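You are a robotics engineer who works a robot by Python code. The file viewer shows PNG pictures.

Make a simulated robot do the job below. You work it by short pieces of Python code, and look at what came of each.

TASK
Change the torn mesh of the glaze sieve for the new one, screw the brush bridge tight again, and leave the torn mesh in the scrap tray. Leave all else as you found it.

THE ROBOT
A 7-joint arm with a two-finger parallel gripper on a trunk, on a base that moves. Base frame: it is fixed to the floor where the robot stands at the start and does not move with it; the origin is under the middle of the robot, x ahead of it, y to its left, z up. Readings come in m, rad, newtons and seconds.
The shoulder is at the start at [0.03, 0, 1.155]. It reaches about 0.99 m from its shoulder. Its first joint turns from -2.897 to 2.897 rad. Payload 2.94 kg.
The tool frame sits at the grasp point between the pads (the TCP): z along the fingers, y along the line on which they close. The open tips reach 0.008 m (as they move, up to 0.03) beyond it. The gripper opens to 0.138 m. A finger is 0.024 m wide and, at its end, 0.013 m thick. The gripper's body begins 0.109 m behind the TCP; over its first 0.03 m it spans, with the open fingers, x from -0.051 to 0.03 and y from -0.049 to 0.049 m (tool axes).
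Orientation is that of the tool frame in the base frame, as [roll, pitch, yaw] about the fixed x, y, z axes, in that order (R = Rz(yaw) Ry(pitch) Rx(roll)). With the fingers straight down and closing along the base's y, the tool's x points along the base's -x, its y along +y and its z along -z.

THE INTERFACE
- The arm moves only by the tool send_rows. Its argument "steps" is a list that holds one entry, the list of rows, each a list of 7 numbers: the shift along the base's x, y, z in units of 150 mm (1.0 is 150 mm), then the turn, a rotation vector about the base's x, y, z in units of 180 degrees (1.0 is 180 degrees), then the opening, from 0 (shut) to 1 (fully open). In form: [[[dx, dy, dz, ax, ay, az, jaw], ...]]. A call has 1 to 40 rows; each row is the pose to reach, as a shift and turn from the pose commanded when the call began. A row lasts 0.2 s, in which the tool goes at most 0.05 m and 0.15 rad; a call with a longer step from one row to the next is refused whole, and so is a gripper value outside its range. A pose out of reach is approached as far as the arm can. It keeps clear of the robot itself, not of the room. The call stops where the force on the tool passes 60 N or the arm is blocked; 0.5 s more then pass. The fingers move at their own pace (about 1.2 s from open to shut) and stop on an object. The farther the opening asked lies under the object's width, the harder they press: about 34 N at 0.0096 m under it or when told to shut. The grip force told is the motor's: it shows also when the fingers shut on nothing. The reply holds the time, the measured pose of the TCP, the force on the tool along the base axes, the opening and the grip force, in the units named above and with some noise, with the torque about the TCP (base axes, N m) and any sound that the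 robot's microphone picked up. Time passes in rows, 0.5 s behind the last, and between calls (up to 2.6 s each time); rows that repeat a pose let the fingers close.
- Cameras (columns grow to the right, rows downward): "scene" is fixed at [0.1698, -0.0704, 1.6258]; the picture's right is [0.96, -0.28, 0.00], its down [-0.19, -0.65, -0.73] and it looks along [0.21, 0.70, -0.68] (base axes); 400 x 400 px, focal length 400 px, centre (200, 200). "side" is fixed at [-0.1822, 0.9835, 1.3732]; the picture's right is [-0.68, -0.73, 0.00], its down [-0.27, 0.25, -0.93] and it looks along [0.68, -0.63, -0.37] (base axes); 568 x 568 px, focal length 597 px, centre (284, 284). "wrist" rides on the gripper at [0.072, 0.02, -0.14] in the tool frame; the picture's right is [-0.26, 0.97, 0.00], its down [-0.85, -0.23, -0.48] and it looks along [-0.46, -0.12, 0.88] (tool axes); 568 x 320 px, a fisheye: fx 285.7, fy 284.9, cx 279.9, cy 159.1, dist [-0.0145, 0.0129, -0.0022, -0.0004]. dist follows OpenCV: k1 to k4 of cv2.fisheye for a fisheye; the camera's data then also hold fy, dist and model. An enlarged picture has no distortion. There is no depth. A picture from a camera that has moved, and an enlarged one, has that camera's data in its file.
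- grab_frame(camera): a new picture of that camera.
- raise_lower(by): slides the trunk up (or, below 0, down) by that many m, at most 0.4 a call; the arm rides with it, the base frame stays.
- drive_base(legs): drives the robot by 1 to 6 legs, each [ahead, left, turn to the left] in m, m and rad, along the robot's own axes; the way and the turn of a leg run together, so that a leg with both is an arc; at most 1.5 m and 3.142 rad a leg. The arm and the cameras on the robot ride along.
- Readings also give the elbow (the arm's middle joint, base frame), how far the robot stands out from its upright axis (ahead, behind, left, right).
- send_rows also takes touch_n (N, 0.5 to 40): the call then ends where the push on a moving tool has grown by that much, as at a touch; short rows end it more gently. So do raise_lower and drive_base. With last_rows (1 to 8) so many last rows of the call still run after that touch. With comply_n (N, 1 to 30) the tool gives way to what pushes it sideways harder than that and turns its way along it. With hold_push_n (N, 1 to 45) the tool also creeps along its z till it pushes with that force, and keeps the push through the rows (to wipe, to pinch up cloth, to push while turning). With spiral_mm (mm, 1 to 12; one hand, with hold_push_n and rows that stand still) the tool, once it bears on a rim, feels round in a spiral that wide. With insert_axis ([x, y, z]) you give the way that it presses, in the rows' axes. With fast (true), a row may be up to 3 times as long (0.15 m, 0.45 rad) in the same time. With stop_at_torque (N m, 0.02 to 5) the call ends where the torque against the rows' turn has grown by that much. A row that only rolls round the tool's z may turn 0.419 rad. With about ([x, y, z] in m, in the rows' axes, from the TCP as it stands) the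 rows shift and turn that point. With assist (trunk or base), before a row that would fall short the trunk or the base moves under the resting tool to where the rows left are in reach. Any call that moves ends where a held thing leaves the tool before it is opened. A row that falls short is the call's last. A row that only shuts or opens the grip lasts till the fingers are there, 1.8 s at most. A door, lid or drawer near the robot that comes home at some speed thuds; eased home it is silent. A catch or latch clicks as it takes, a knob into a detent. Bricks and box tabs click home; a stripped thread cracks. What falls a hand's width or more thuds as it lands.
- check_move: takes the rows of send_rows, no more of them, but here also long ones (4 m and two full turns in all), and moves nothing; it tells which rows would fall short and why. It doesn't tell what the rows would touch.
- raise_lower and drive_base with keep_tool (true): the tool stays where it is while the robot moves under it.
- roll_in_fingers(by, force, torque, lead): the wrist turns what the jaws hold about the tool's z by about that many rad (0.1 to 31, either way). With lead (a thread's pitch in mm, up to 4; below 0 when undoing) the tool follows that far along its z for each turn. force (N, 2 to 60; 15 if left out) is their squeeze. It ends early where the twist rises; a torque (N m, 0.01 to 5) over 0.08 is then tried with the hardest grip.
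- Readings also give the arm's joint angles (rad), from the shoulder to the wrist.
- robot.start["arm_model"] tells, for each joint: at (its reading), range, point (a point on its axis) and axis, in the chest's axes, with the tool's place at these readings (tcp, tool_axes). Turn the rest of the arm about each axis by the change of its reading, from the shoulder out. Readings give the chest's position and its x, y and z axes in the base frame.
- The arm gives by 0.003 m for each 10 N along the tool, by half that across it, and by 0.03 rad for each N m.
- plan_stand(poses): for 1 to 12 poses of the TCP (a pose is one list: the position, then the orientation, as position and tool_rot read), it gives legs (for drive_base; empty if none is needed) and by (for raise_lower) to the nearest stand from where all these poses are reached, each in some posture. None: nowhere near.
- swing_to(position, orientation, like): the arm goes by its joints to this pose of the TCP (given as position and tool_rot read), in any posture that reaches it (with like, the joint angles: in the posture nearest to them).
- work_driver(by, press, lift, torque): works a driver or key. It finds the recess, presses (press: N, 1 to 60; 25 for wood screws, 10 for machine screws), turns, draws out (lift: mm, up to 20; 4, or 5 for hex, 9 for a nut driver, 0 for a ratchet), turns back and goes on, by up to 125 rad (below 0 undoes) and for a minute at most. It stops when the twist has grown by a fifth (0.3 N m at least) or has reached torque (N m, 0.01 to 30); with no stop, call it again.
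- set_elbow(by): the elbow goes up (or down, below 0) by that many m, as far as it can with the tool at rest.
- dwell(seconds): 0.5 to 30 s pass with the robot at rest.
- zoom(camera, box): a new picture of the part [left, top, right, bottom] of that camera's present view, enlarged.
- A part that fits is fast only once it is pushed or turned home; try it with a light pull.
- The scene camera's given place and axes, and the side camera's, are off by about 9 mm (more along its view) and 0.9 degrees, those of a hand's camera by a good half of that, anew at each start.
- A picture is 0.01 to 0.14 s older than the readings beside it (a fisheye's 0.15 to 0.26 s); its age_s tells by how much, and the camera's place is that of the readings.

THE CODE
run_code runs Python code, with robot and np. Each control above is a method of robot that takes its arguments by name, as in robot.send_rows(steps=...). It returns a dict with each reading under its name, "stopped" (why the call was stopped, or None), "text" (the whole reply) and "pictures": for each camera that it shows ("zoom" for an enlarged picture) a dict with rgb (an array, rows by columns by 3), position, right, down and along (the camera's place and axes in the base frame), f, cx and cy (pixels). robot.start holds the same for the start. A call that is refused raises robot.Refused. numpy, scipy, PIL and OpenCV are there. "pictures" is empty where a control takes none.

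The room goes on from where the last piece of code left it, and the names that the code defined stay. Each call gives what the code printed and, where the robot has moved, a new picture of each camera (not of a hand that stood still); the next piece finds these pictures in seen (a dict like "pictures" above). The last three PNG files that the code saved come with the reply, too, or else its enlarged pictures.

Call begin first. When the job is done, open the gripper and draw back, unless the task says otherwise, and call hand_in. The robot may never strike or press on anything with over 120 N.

Request:
begin()

```text
The code runs in /workdir/runs/start0.
time: 0.0
position: [0.0449, 0.4807, 1.1597]
tool_rot: [-3.073, -0.007, 3.076]
force: [0.5, 0.4, -0.1]
ft_torque: [-0.03, 0.01, 0.01]
width: 0.1382
grip_force: 0.0
joint angles: [-1.246, 0.356, 0.384, 1.485, -0.119, 1.393, 1.703]
elbow: [0.0676, 0.1476, 1.4828]
trunk travel left (down, up): [-0.375, 0.079]
robot x, y, heading: [-0.0028, 0.0003, -0.002]
stands out: [0.283, 0.283, 0.578, 0.283]
chest position: [-0.0008, -0.0012, 1.1552]
chest axes: [[1.0, 0.0, 0.0], [0.0, 1.0, 0.0], [0.0, 0.0, 1.0]]
at 0 s; pictures: scene, wrist, side
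```

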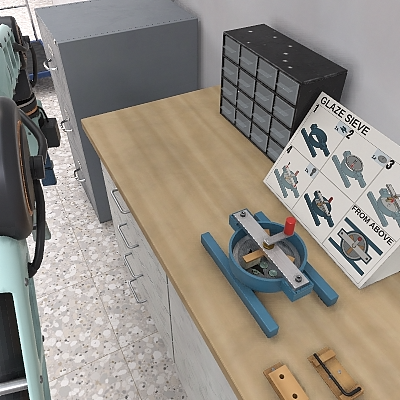

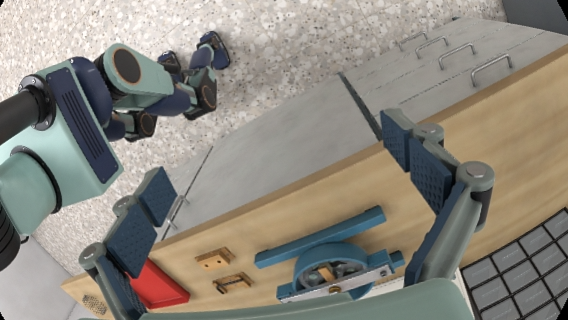

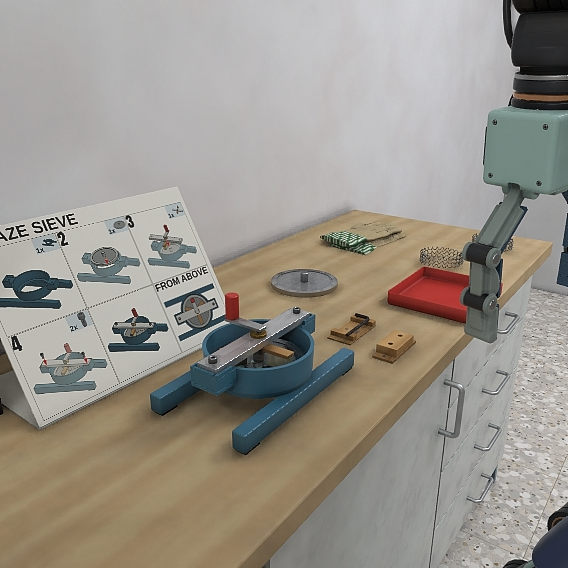

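```python
import os
from PIL import Image
print(robot.start.keys())
print(robot.start['arm_model'])
def save(p,name):
    Image.fromarray(p['rgb']).save(name)
z=robot.zoom(camera='side',box=[0,180,240,420]); save(z['pictures']['zoom'],'a.png'); print(z['text'])
z=robot.zoom(camera='scene',box=[260,90,400,290]); save(z['pictures']['zoom'],'b.png')
z=robot.zoom(camera='side',box=[140,250,430,460]); save(z['pictures']['zoom'],'c.png')
```

```text
dict_keys(['stopped', 'text', 'time', 'position', 'tool_rot', 'force', 'ft_torque', 'width', 'grip_force', 'joint angles', 'elbow', 'trunk travel left (down, up)', 'robot x, y, heading', 'stands out', 'chest position', 'chest axes', 'pictures', 'arm_model'])
{'at': [-1.24651, 0.35605, 0.38362, 1.4851, -0.11833, 1.39295, 1.70396], 'range': [[-2.86234, 2.86234], [-1.46608, 2.05949], [-2.56563, 2.56563], [0.03491, 2.56563], [-2.86234, 2.86234], [-2.00713, 2.00713], [-3.00197, 3.00197]], 'point': [[0.03, 0.0, -0.14], [0.03, 0.0, 0.0], [0.042, 0.0357, 0.1012], [0.0673, 0.1512, 0.3264], [0.0637, 0.2681, 0.3322], [0.0475, 0.4985, 0.2746], [0.0467, 0.4938, 0.2048]], 'axis': [[0.0, 0.0, -1.0], [-0.9479, 0.3186, 0.0], [0.111, 0.3304, 0.9373], [-0.9908, -0.0371, 0.1304], [-0.068, 0.9679, -0.2418], [-0.9977, -0.0662, 0.0159], [-0.0115, -0.0673, -0.9977]], 'slides': [False, False, False, False, False, False, False], 'tcp': [0.0444, 0.4802, 0.0033], 'tool_axes': [[-0.9977, 0.0667, 0.007], [0.0661, 0.9955, -0.0679], [-0.0115, -0.0673, -0.9977]]}
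2.37 times; it has an f, cx and cy of its own
at 0 s; pictures: a.png, b.png, c.png
```

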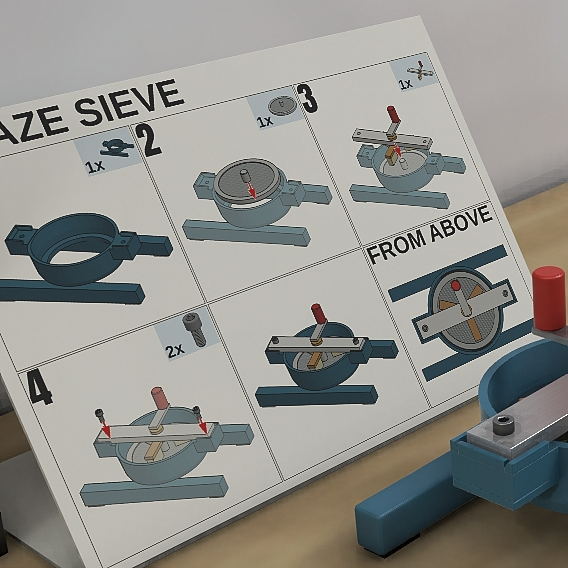

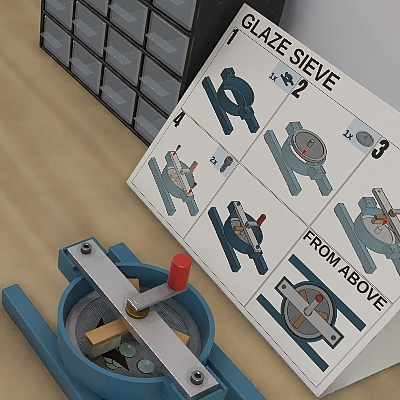

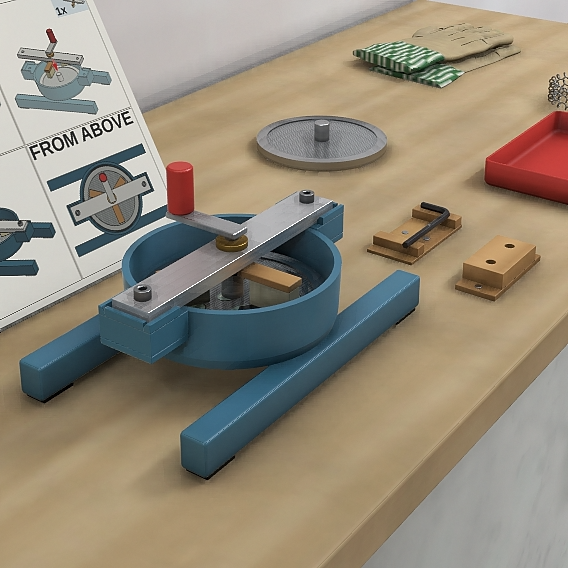

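```python
Z={}
def zoom(cam,box,name=None,scale=None):
    z=robot.zoom(camera=cam,box=list(box)); p=z['pictures']['zoom']
    if name:
        Z[name]=p
        im=Image.fromarray(p['rgb'])
        if scale: im=im.resize((int(im.width*scale),int(im.height*scale)),Image.LANCZOS)
        im.save(name+'.png')
    return p
p=zoom('side',[320,290,420,390],'a'); print({k:v for k,v in p.items() if k!='rgb'})
p=zoom('scene',[255,320,375,400],'b',2)
p=zoom('scene',[215,200,325,310],'c',2)
print({k:v for k,v in robot.start['pictures']['wrist'].items() if k!='rgb'})
```

```text
{'position': array([-0.1822,  0.9835,  1.3732]), 'right': array([-0.6799, -0.7333,  0.    ]), 'down': array([-0.2686,  0.249 , -0.9305]), 'along': array([ 0.6824, -0.6326, -0.3663]), 'f': 3389.6, 'cx': -204.5, 'cy': -34.1, 'age_s': 0.042}
{'position': array([-0.0254,  0.5144,  1.2969]), 'right': array([ 0.3252,  0.9433, -0.0677]), 'down': array([ 0.8374, -0.2539,  0.4841]), 'along': array([ 0.4394, -0.2141, -0.8724]), 'f': 285.7, 'cx': 279.9, 'cy': 159.1, 'fy': 284.9, 'dist': array([-0.0145,  0.0129, -0.0022, -0.0004]), 'model': 'fisheye', 'age_s': 0.182}
at 0 s; pictures: a.png, b.png, c.png
```

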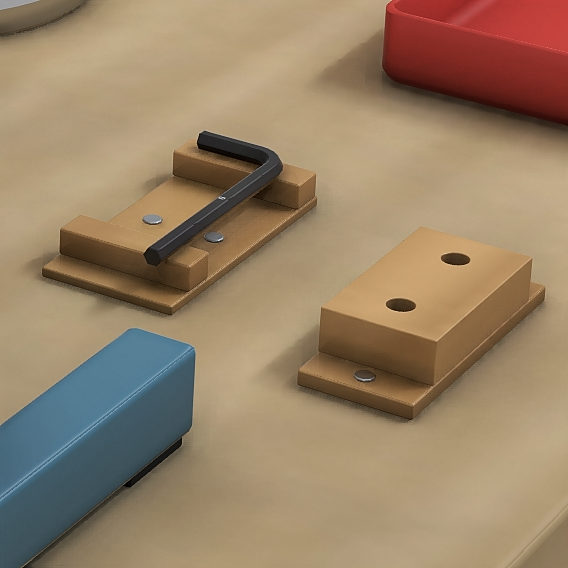

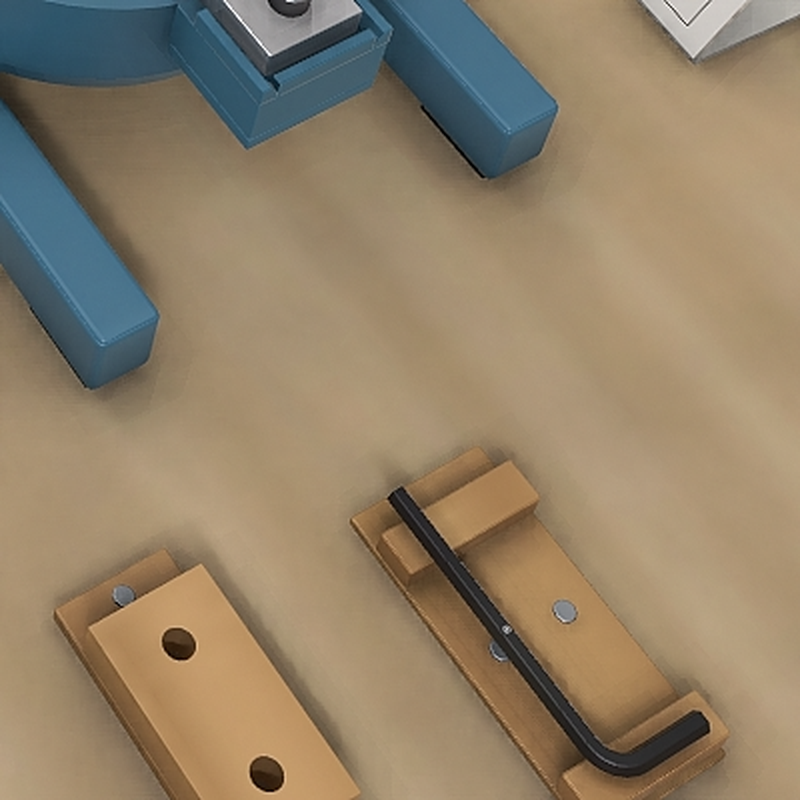

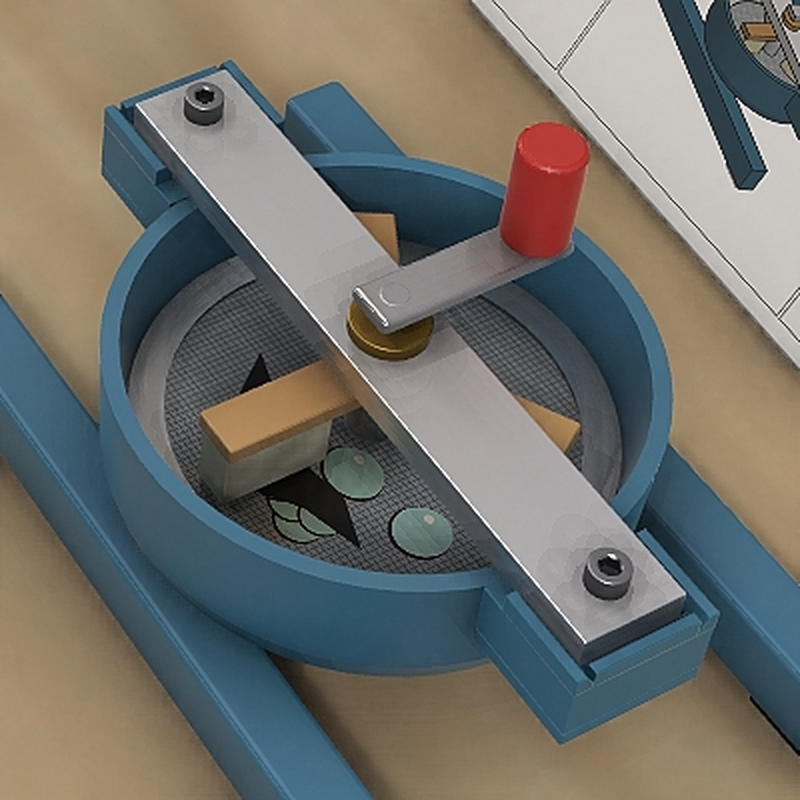

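```python
import cv2
from scipy.spatial.transform import Rotation as Rot
np.set_printoptions(precision=4,suppress=True,linewidth=150)
def ray(p,u,v):
    if p.get('model')=='fisheye':
        K=np.array([[p['f'],0,p['cx']],[0,p['fy'],p['cy']],[0,0,1.]])
        xy=cv2.fisheye.undistortPoints(np.array([[[u,v]]],float),K,np.array(p['dist'],float))[0,0]
    else:
        xy=np.array([(u-p['cx'])/p['f'],(v-p['cy'])/p['f']])
    d=xy[0]*np.array(p['right'])+xy[1]*np.array(p['down'])+np.array(p['along'])
    return np.array(p['position'],float),d/np.linalg.norm(d)
def proj(p,X):
    d=np.array(X,float)-p['position']
    c=np.array([d@p['right'],d@p['down'],d@p['along']])
    if p.get('model')=='fisheye':
        r=np.hypot(c[0],c[1]); th=np.arctan2(r,c[2]); k=p['dist']
        thd=th*(1+k[0]*th**2+k[1]*th**4+k[2]*th**6+k[3]*th**8)
        return np.array([p['cx']+p['f']*thd*c[0]/r,p['cy']+p['fy']*thd*c[1]/r])
    return np.array([p['cx']+p['f']*c[0]/c[2],p['cy']+p['f']*c[1]/c[2]])
def tri(*rays):
    A=np.zeros((3,3));b=np.zeros(3)
    for o,d in rays:
        M=np.eye(3)-np.outer(d,d);A+=M;b+=M@o
    X=np.linalg.solve(A,b)
    return X,[float(np.linalg.norm(np.cross(X-o,d))) for o,d in rays]
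def onz(r,z):
    o,d=r; return o+d*(z-o[2])/d[2]
S=robot.start['pictures']
sc=S['scene'];sd=S['side']
pts={'screwA(+y)':((243.1,213.4),(213.5,358.5)),'screwB':((298.6,278.2),(296.5,310)),'knob':((291,220.5),(232,295.5))}
for k,(a,b) in pts.items(): print(k,tri(ray(sc,*a),ray(sd,*b)))
print('holeA',tri(ray(Z['b'],179/2,643/2),ray(Z['a'],401,305)))
print('holeB',tri(ray(Z['b'],266/2,773/2),ray(Z['a'],455,259)))
print('keytip',tri(ray(Z['b'],396/2,493/2),ray(Z['a'],152,257)))
print('keyshort',tri(ray(Z['b'],705/2,722/2),ray(Z['a'],200,139)))
print('keymark',tri(ray(Z['b'],507/2,630/2),ray(Z['a'],221,198)))
print('base corner',tri(ray(Z['b'],54/2,612/2),ray(Z['a'],415,406)))
```

```text
screwA(+y) (array([0.4537, 0.538 , 0.9569]), [0.004160318834525089, 0.004160318834525072])
screwB (array([0.4936, 0.3321, 0.9587]), [0.00421102045053072, 0.0042110204505306])
knob (array([0.5245, 0.4444, 1.0069]), [0.0024459293579970312, 0.0024459293579971405])
holeA (array([0.3997, 0.1884, 0.8798]), [0.006392986433842758, 0.006392986433842621])
holeB (array([0.4073, 0.15  , 0.8802]), [0.006219457043765662, 0.006219457043765545])
keytip (array([0.4819, 0.2125, 0.8746]), [0.005123372675929448, 0.005123372675929345])
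keyshort (array([0.5317, 0.1301, 0.8752]), [0.004623793672037485, 0.004623793672037587])
keymark (array([0.4911, 0.1668, 0.8781]), [0.004933767496736481, 0.004933767496736441])
base corner (array([0.3744, 0.2126, 0.8627]), [0.006570274686873341, 0.006570274686873275])
at 0 s; pictures: none, as the robot has not moved
```

```python
ST={'r':robot.start,'jaw':1.0}
def RR(r=None):
    r=r or ST['r']; return Rot.from_euler('xyz',r['tool_rot']).as_matrix()
def PP(r=None):
    r=r or ST['r']; return np.array(r['position'],float)
def brief(r):
    print('t',r['time'],'pos',np.array(r['position']),'rot',np.array(r['tool_rot']),'F',r['force'],'T',r['ft_torque'],'w',r['width'],'gf',r['grip_force'],'stop',r['stopped'])
    print('   q',r['joint angles'],'elbow',r['elbow'], *[l for l in r['text'].split('\n') if 'sound' in l.lower() or 'heard' in l.lower()])
def upd(r,show=True):
    ST['r']=r
    if show: brief(r)
    return r
def Rdown(yaw_deg,tilt_deg=0):
    # yaw 0: tool x = -X, y=+Y; tilt about the tool's y
    R0=np.array([[-1,0,0],[0,1,0],[0,0,-1.]])
    return Rot.from_euler('z',yaw_deg,degrees=True).as_matrix()@R0@Rot.from_euler('y',tilt_deg,degrees=True).as_matrix()
def mkrows(dp,rv,jaw,step=0.03,astep=0.1,hold=0,n=None):
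    n=n or max(1,int(np.ceil(np.linalg.norm(dp)/step)),int(np.ceil(np.linalg.norm(rv)/astep)))
    rows=[list(map(float,np.r_[np.array(dp)*i/n/0.15,np.array(rv)*i/n/np.pi,jaw])) for i in range(1,n+1)]
    return rows+[rows[-1]]*hold
def rel(dp=(0,0,0),rv=(0,0,0),jaw=None,step=0.03,astep=0.1,hold=0,show=True,n=None,**kw):
    if jaw is not None: ST['jaw']=jaw
    rows=mkrows(np.array(dp,float),np.array(rv,float),ST['jaw'],step,astep,hold,n)
    assert len(rows)<=40,len(rows)
    return upd(robot.send_rows(steps=[rows],**kw),show)
def delta(p=None,R=None):
    dp=np.zeros(3) if p is None else np.array(p,float)-PP()
    rv=np.zeros(3) if R is None else Rot.from_matrix(R@RR().T).as_rotvec()
    return dp,rv
def goto(p=None,R=None,**kw):
    dp,rv=delta(p,R); return rel(dp,rv,**kw)
def chk(p=None,R=None):
    dp,rv=delta(p,R)
    r=robot.check_move(steps=[mkrows(dp,rv,ST['jaw'],0.04,0.13)]); print(r['text'])
def grab(cam='wrist',name=None,scale=None):
    p=robot.grab_frame(camera=cam)['pictures'][cam]
    if name:
        Z[name]=p
        im=Image.fromarray(p['rgb'])
        if scale: im=im.resize((int(im.width*scale),int(im.height*scale)),Image.LANCZOS)
        im.save(name+'.png')
    return p
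def eul(R): return list(map(float,Rot.from_matrix(R).as_euler('xyz')))
chk([0.42,0.17,1.12],Rdown(0))
chk([0.3,0.40,1.16],Rdown(0))
```

```text
every row is in reach
every row is in reach
at 0 s; pictures: scene, wrist, side
```

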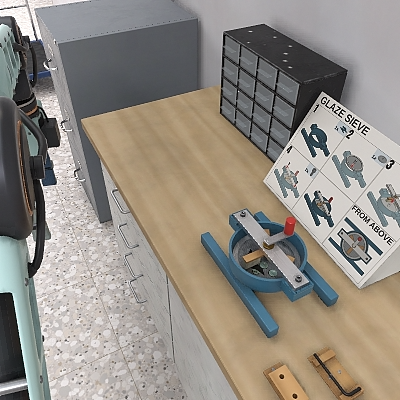

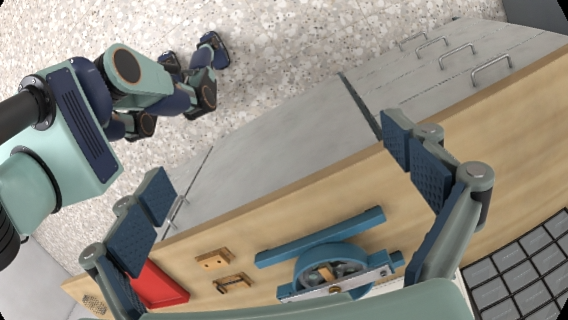

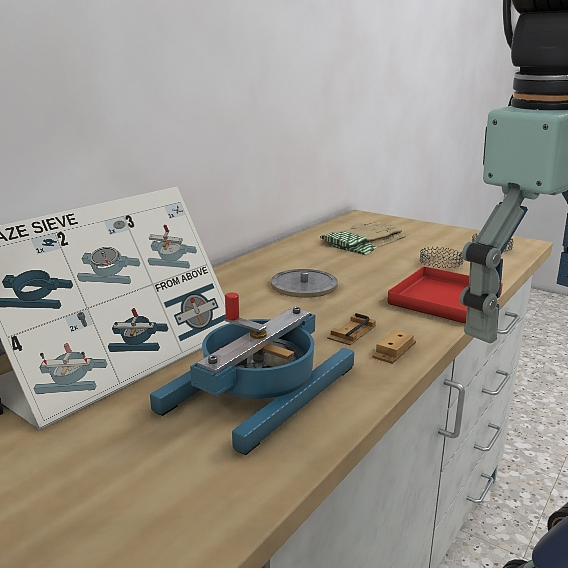

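```python
goto([0.44,0.43,1.12],Rdown(10),hold=2)
p=grab('wrist','w1',2)
```

```text
t 3.4 pos [0.4407 0.4285 1.1178] rot [ 3.141  0.001 -2.966] F [-0.4, -0.3, -0.3] T [-0.01, -0.02, -0.04] w 0.1382 gf 0.0 stop None
   q [-0.675, 0.651, 0.236, 1.119, -0.145, 1.386, 0.716] elbow [0.215, 0.1579, 1.4204]
at 3 s; pictures: scene, wrist, side, w1.png
```

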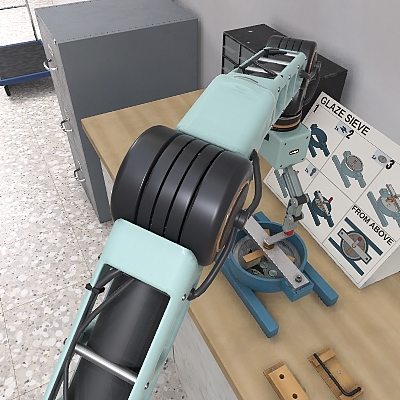

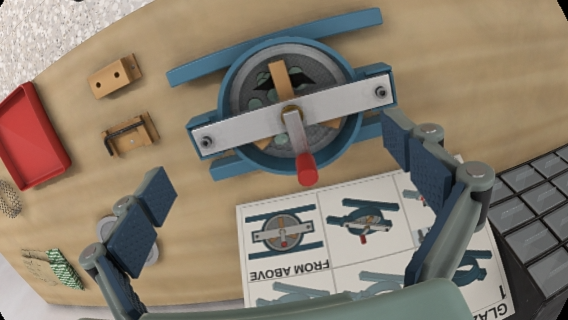

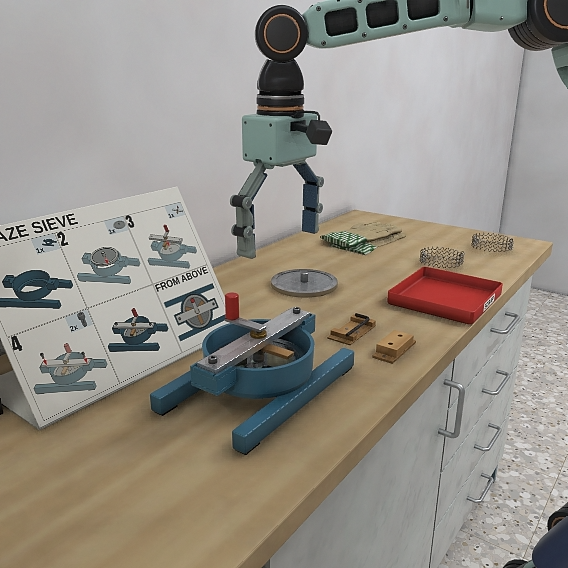

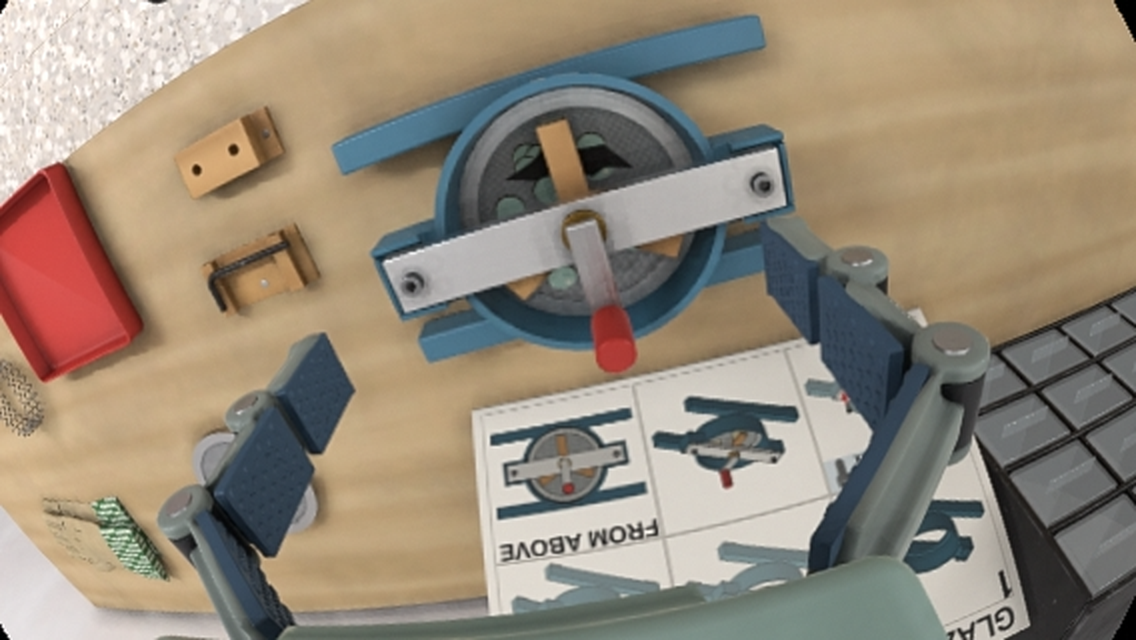

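```python
p=zoom('wrist',[180,70,420,190],'w1z',2); print({k:v for k,v in p.items() if k!='rgb'},p['rgb'].shape)
p=zoom('wrist',[80,45,170,165],'w1b',2); print({k:v for k,v in p.items() if k!='rgb'},p['rgb'].shape)
p=zoom('side',[380,240,520,340],'tray',1.5)
print(Z['w1']['position'],RR().T@(Z['w1']['position']-PP()),RR().T@Z['w1']['right'],RR().T@Z['w1']['down'],RR().T@Z['w1']['along'])
```

```text
{'position': array([0.3652, 0.4362, 1.2585]), 'right': array([0.0911, 0.9958, 0.0005]), 'down': array([ 0.8743, -0.0802,  0.4787]), 'along': array([ 0.4768, -0.0432, -0.878 ]), 'f': 607.0, 'cx': 229.9, 'cy': 355.4, 'age_s': 0.191} (568, 568, 3)
{'position': array([0.3652, 0.4362, 1.2585]), 'right': array([0.0911, 0.9958, 0.0005]), 'down': array([ 0.8743, -0.0802,  0.4787]), 'along': array([ 0.4768, -0.0432, -0.878 ]), 'f': 1038.2, 'cx': 967.4, 'cy': 541.6, 'age_s': 0.191} (568, 568, 3)
[0.3652 0.4362 1.2585] [ 0.0729  0.0209 -0.1408] [-0.2637  0.9646  0.0003] [-0.8473 -0.2314 -0.478 ] [-0.461  -0.1263  0.8784]
at 3 s; pictures: w1z.png, w1b.png, tray.png
```

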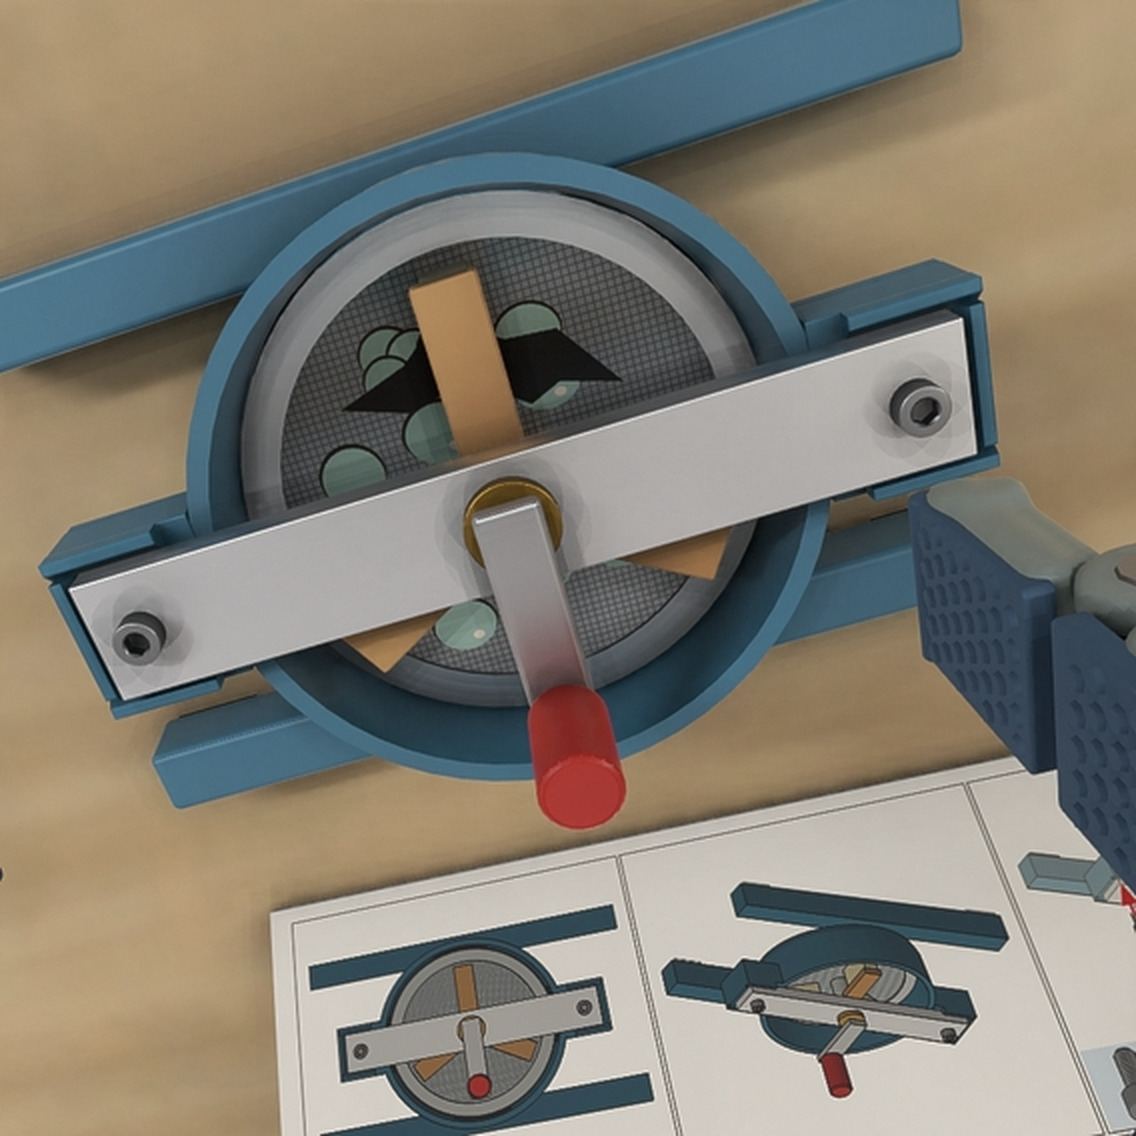

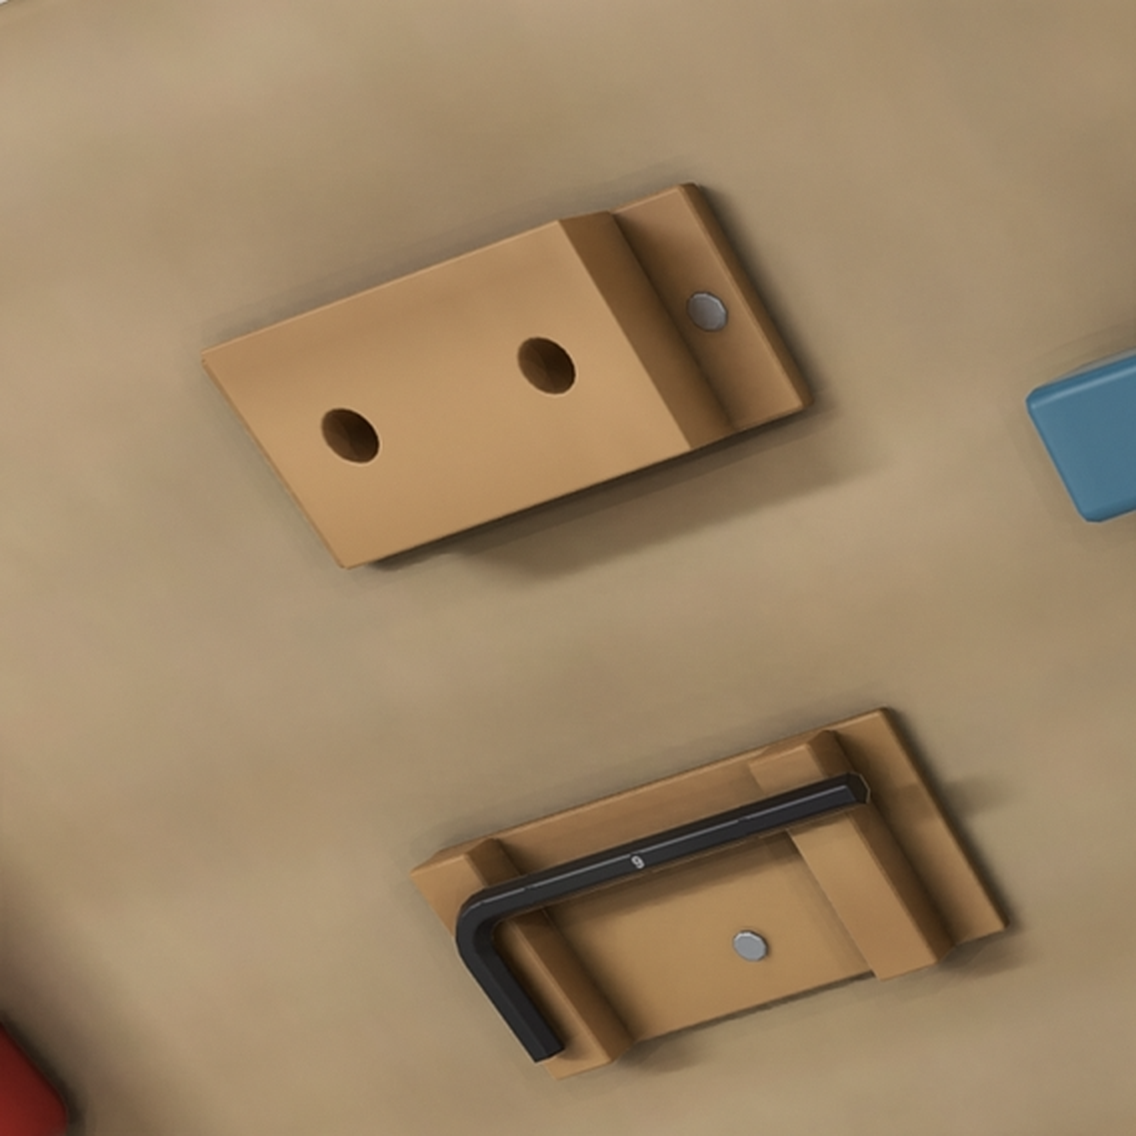

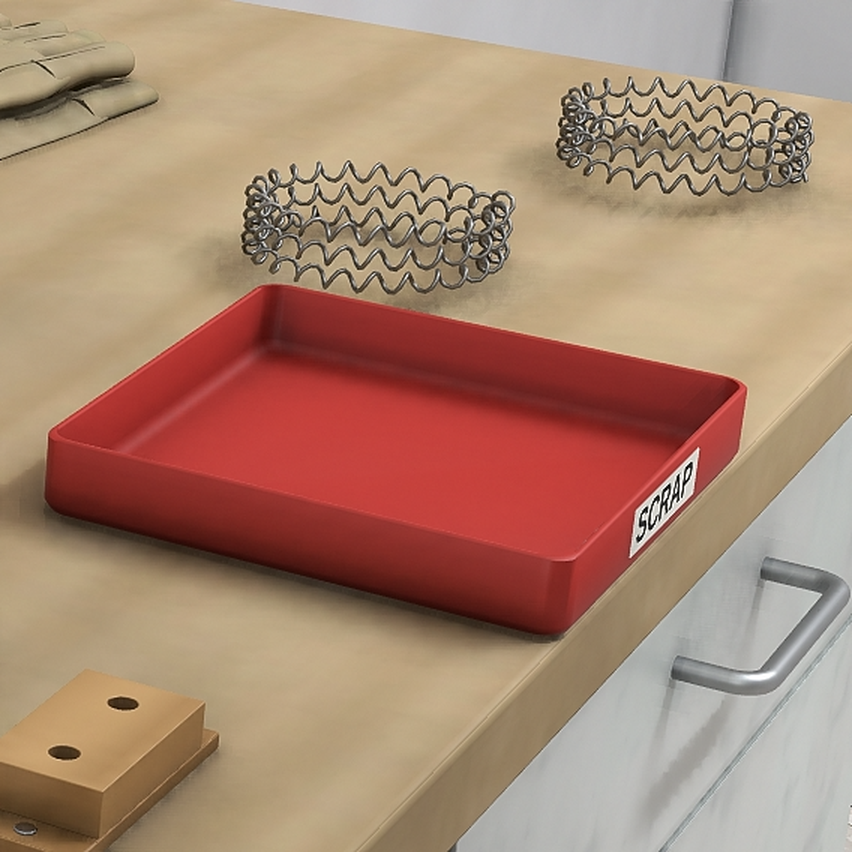

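```python
goto([0.44,0.17,1.12],Rdown(10))
goto([0.45,0.17,0.98],Rdown(10),hold=2)
def aim(X,half,name=None,cam='wrist',scale=None,ref=None):
    ref=ref or robot.grab_frame(camera=cam)['pictures'][cam]
    u,v=proj(ref,X); H,W=ref['rgb'].shape[:2]
    b=[max(0,u-half),max(0,v-half),min(W,u+half),min(H,v+half)]
    p=zoom(cam,[int(round(x)) for x in b],name,scale)
    p['tcp']=PP();p['R']=RR()
    return p
aim([0.5,0.165,0.875],75,'k1',scale=2)
aim([0.403,0.17,0.88],65,'h1',scale=2)
for i in range(5):
    r=robot.dwell(seconds=0.5); g=robot.grab_frame(camera='wrist')['pictures']['wrist']
    print(r['position'],r['tool_rot'],r['force'],g['position'],g['along'])
```

```text
t 5.7 pos [0.441  0.171  1.1192] rot [ 3.137  0.004 -2.967] F [0.3, 0.6, 0.1] T [-0.03, 0.0, 0.01] w 0.1382 gf 0.1 stop None
   q [-0.26, 0.209, 0.152, 1.775, -0.031, 1.154, 0.246] elbow [0.1333, 0.0327, 1.4978]
t 7.2 pos [0.4465 0.1724 0.9809] rot [ 3.14  -0.004 -2.97 ] F [-0.2, 0.4, -0.9] T [0.01, -0.03, 0.0] w 0.1382 gf 0.0 stop None
   q [-0.279, 0.417, 0.134, 1.922, -0.075, 0.812, 0.283] elbow [0.1984, 0.0518, 1.4711]
[0.4467, 0.1725, 0.9807] [3.14, -0.004, -2.97] [0.5, 0.1, -0.7] [0.3712 0.1786 1.1219] [ 0.4701 -0.0439 -0.8815]
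[0.4467, 0.1725, 0.9807] [3.14, -0.004, -2.97] [0.5, -0.2, 0.0] [0.3711 0.1786 1.122 ] [ 0.4699 -0.0439 -0.8816]
[0.4467, 0.1725, 0.9807] [3.14, -0.004, -2.97] [0.1, 0.5, 1.0] [0.3711 0.1786 1.122 ] [ 0.4699 -0.0439 -0.8816]
[0.4467, 0.1725, 0.9807] [3.14, -0.004, -2.97] [0.5, -0.2, -0.4] [0.3711 0.1786 1.122 ] [ 0.4699 -0.0439 -0.8816]
[0.4467, 0.1725, 0.9807] [3.14, -0.004, -2.97] [-0.1, 0.9, 0.1] [0.3711 0.1786 1.122 ] [ 0.4699 -0.0439 -0.8816]
at 10 s; pictures: scene, wrist, side, k1.png, h1.png
```

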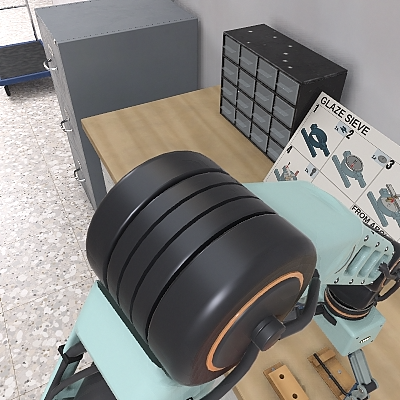

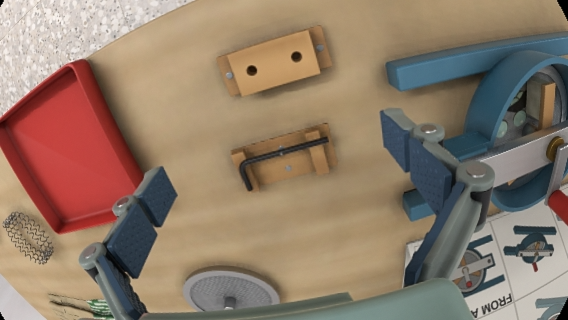

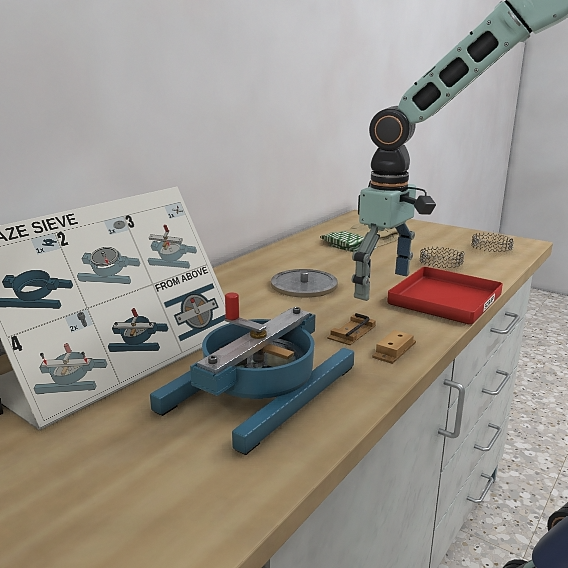

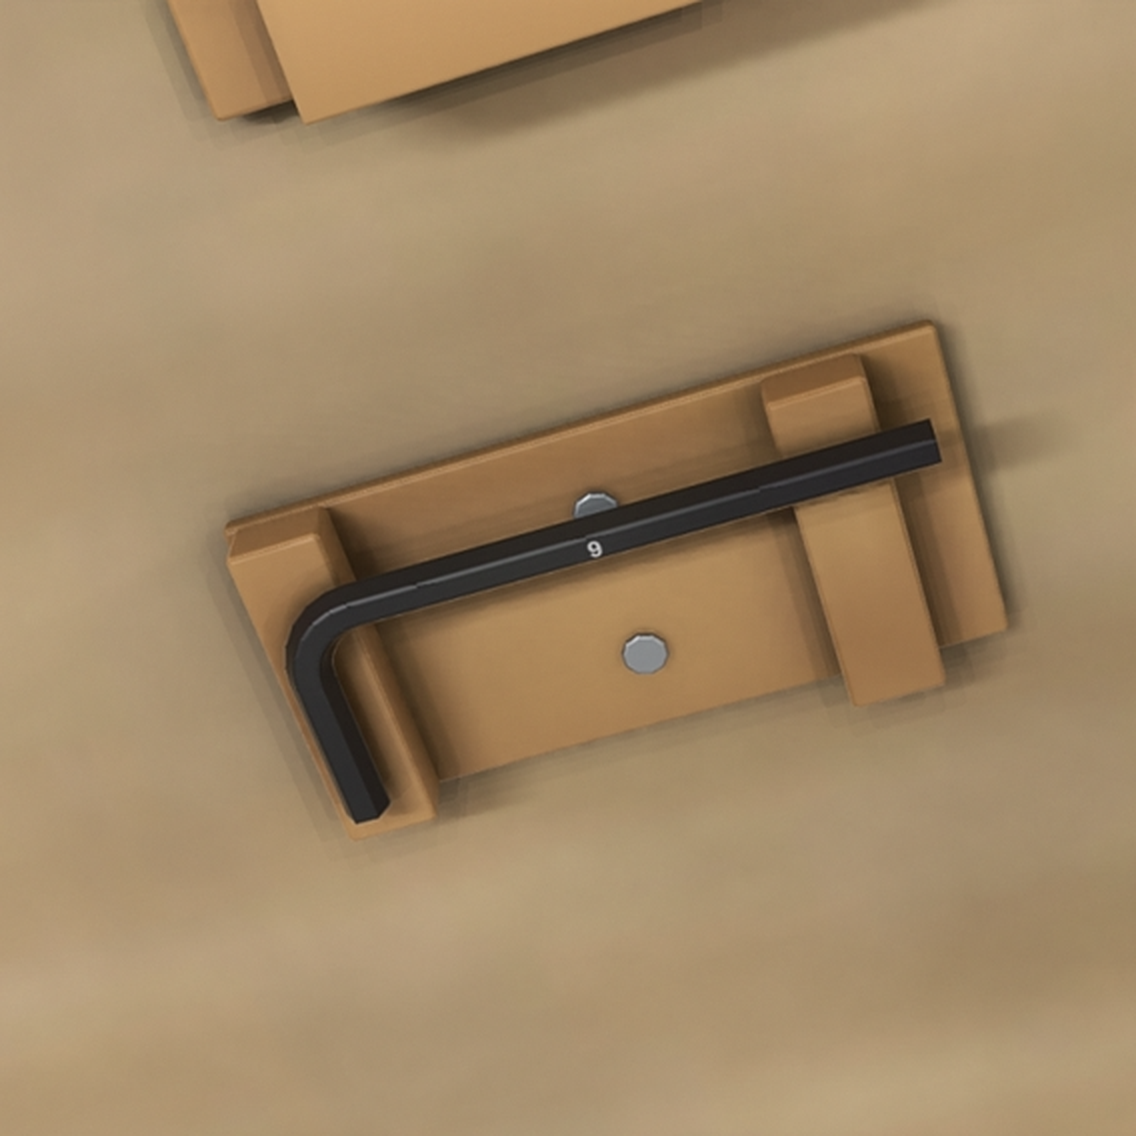

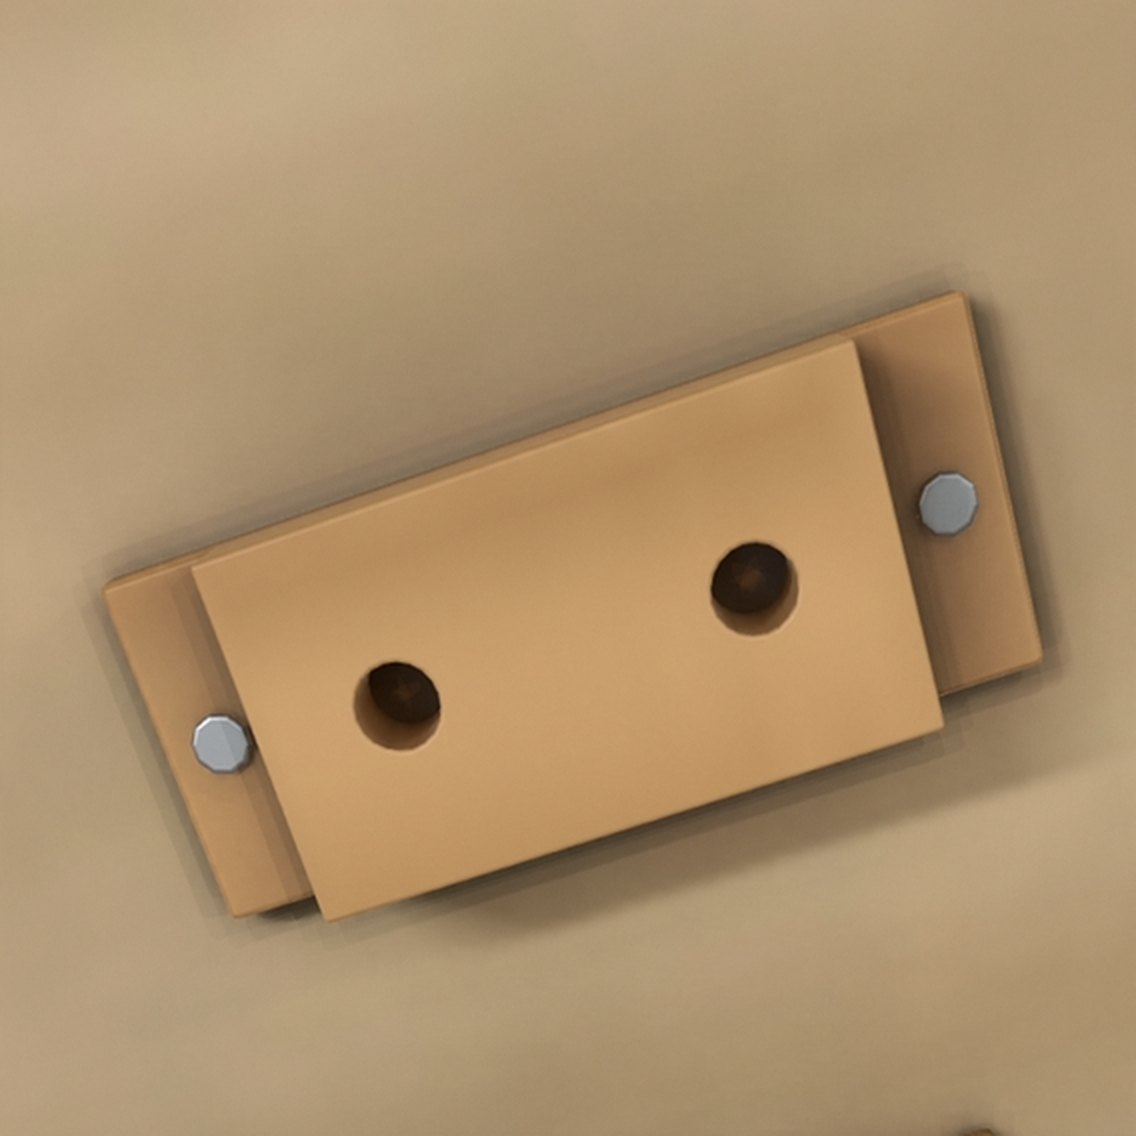

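```python
def blob(p,X,rad_m=0.0035,dbg=False):
    rgb=p['rgb'].astype(float)
    u,v=proj(p,X)
    dist=np.linalg.norm(np.array(X)-p['position']); rp=p['f']*rad_m/dist
    ratio=(rgb[...,2]+1)/(rgb[...,0]+1)
    m=((ratio>0.85)&(rgb.sum(2)>120)).astype(np.uint8)
    m=cv2.morphologyEx(m,cv2.MORPH_CLOSE,np.ones((3,3),np.uint8))
    cs,_=cv2.findContours(m,cv2.RETR_EXTERNAL,cv2.CHAIN_APPROX_NONE)
    best=None
    for c in cs:
        if len(c)<12: continue
        A=cv2.contourArea(c)
        if A<0.4*np.pi*rp**2 or A>2.2*np.pi*rp**2: continue
        e=cv2.fitEllipse(c)
        if abs(A/(np.pi*e[1][0]*e[1][1]/4)-1)>0.05: continue
        d=np.hypot(e[0][0]-u,e[0][1]-v)
        if d<4*rp and (best is None or d<best[0]): best=(d,e)
    return None if best is None else np.array(best[1][0])
FE={'r1':onz(ray(Z['h1'],220/2,743/2),0.862),'r2':onz(ray(Z['h1'],948/2,503/2),0.862),'r3':onz(ray(Z['k1'],645/2,653/2),0.862)}
print(FE)
OBS=[]
def collect(tag):
    ref=robot.grab_frame(camera='wrist')['pictures']['wrist']
    out={}
    for k,X in FE.items():
        u,v=proj(ref,X)
        if not(25<u<543 and 25<v<295): continue
        p=aim(X,45,ref=ref)
        uv=blob(p,X)
        if uv is not None:
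            OBS.append((tag,k,p,uv)); out[k]=onz(ray(p,*uv),0.862)
    print(tag,out)
    Z['c_'+tag+'_k']=aim([0.5,0.165,0.875],80,ref=ref)
    Z['c_'+tag+'_h']=aim([0.403,0.17,0.88],70,ref=ref)
upd(robot.dwell(seconds=0.5),False)
collect('v0')
for i,(pp,yaw,tilt) in enumerate([([0.45,0.17,0.98],-35,0),([0.45,0.15,0.98],-80,0),([0.45,0.17,1.05],10,0),([0.45,0.17,0.98],55,0),([0.45,0.19,0.98],100,0)]):
    goto(pp,Rdown(yaw,tilt),hold=3); collect('v%d'%(i+1))
```

```text
{'r1': array([0.4175, 0.127 , 0.862 ]), 'r2': array([0.3993, 0.212 , 0.862 ]), 'r3': array([0.5218, 0.1736, 0.862 ])}
v0 {'r1': array([0.418 , 0.1273, 0.862 ]), 'r2': array([0.3999, 0.2121, 0.862 ]), 'r3': array([0.5218, 0.1736, 0.862 ])}
t 12.5 pos [0.4513 0.1673 0.9811] rot [-3.138 -0.004  2.528] F [0.0, -0.4, -0.2] T [0.02, 0.01, 0.0] w 0.1382 gf 0.1 stop None
   q [-0.408, 0.419, -0.035, 1.913, 0.021, 0.815, 0.974] elbow [0.1967, 0.0668, 1.4706]
v1 {'r1': array([0.4133, 0.1252, 0.862 ]), 'r2': array([0.3951, 0.2104, 0.862 ]), 'r3': array([0.5168, 0.1725, 0.862 ])}
t 14.8 pos [0.4497 0.1505 0.9789] rot [-3.139  0.005  1.75 ] F [0.0, 0.3, -0.2] T [-0.04, 0.02, -0.01] w 0.1382 gf 0.1 stop None
   q [-0.522, 0.412, -0.211, 1.943, 0.112, 0.803, 1.642] elbow [0.1853, 0.082, 1.4695]
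v2 {'r1': array([0.4073, 0.129 , 0.862 ]), 'r2': array([0.389, 0.214, 0.862]), 'r3': array([0.5118, 0.176 , 0.862 ])}
t 18.7 pos [0.4505 0.1692 1.0518] rot [-3.137 -0.003 -2.969] F [0.0, -0.3, 0.2] T [0.0, 0.05, 0.03] w 0.1382 gf 0.0 stop None
   q [-0.312, 0.312, 0.089, 1.841, -0.038, 0.99, 0.244] elbow [0.1699, 0.0468, 1.4871]
v3 {'r1': array([0.4193, 0.1282, 0.862 ]), 'r2': array([0.4015, 0.2127, 0.862 ]), 'r3': array([0.5233, 0.1741, 0.862 ])}
t 21.0 pos [0.45   0.1708 0.9791] rot [ 3.133  0.004 -2.181] F [-0.4, 0.4, -1.8] T [-0.03, -0.01, -0.01] w 0.1382 gf 0.0 stop None
   q [-0.188, 0.429, 0.232, 1.92, -0.119, 0.808, -0.478] elbow [0.2056, 0.0428, 1.4686]
v4 {'r1': array([0.423 , 0.1339, 0.862 ]), 'r2': array([0.405 , 0.2186, 0.862 ]), 'r3': array([0.527 , 0.1793, 0.862 ])}
t 23.3 pos [0.45   0.1886 0.978 ] rot [-3.141 -0.003 -1.399] F [-0.1, 1.1, 0.1] T [0.01, -0.01, -0.02] w 0.1382 gf 0.1 stop None
   q [-0.099, 0.464, 0.401, 1.894, -0.244, 0.833, -1.112] elbow [0.218, 0.0326, 1.4624]
v5 {'r3': array([0.5268, 0.1857, 0.862 ])}
at 23 s; pictures: scene, wrist, side, 073_zoom.png, 074_zoom.png, 075_zoom.png
```

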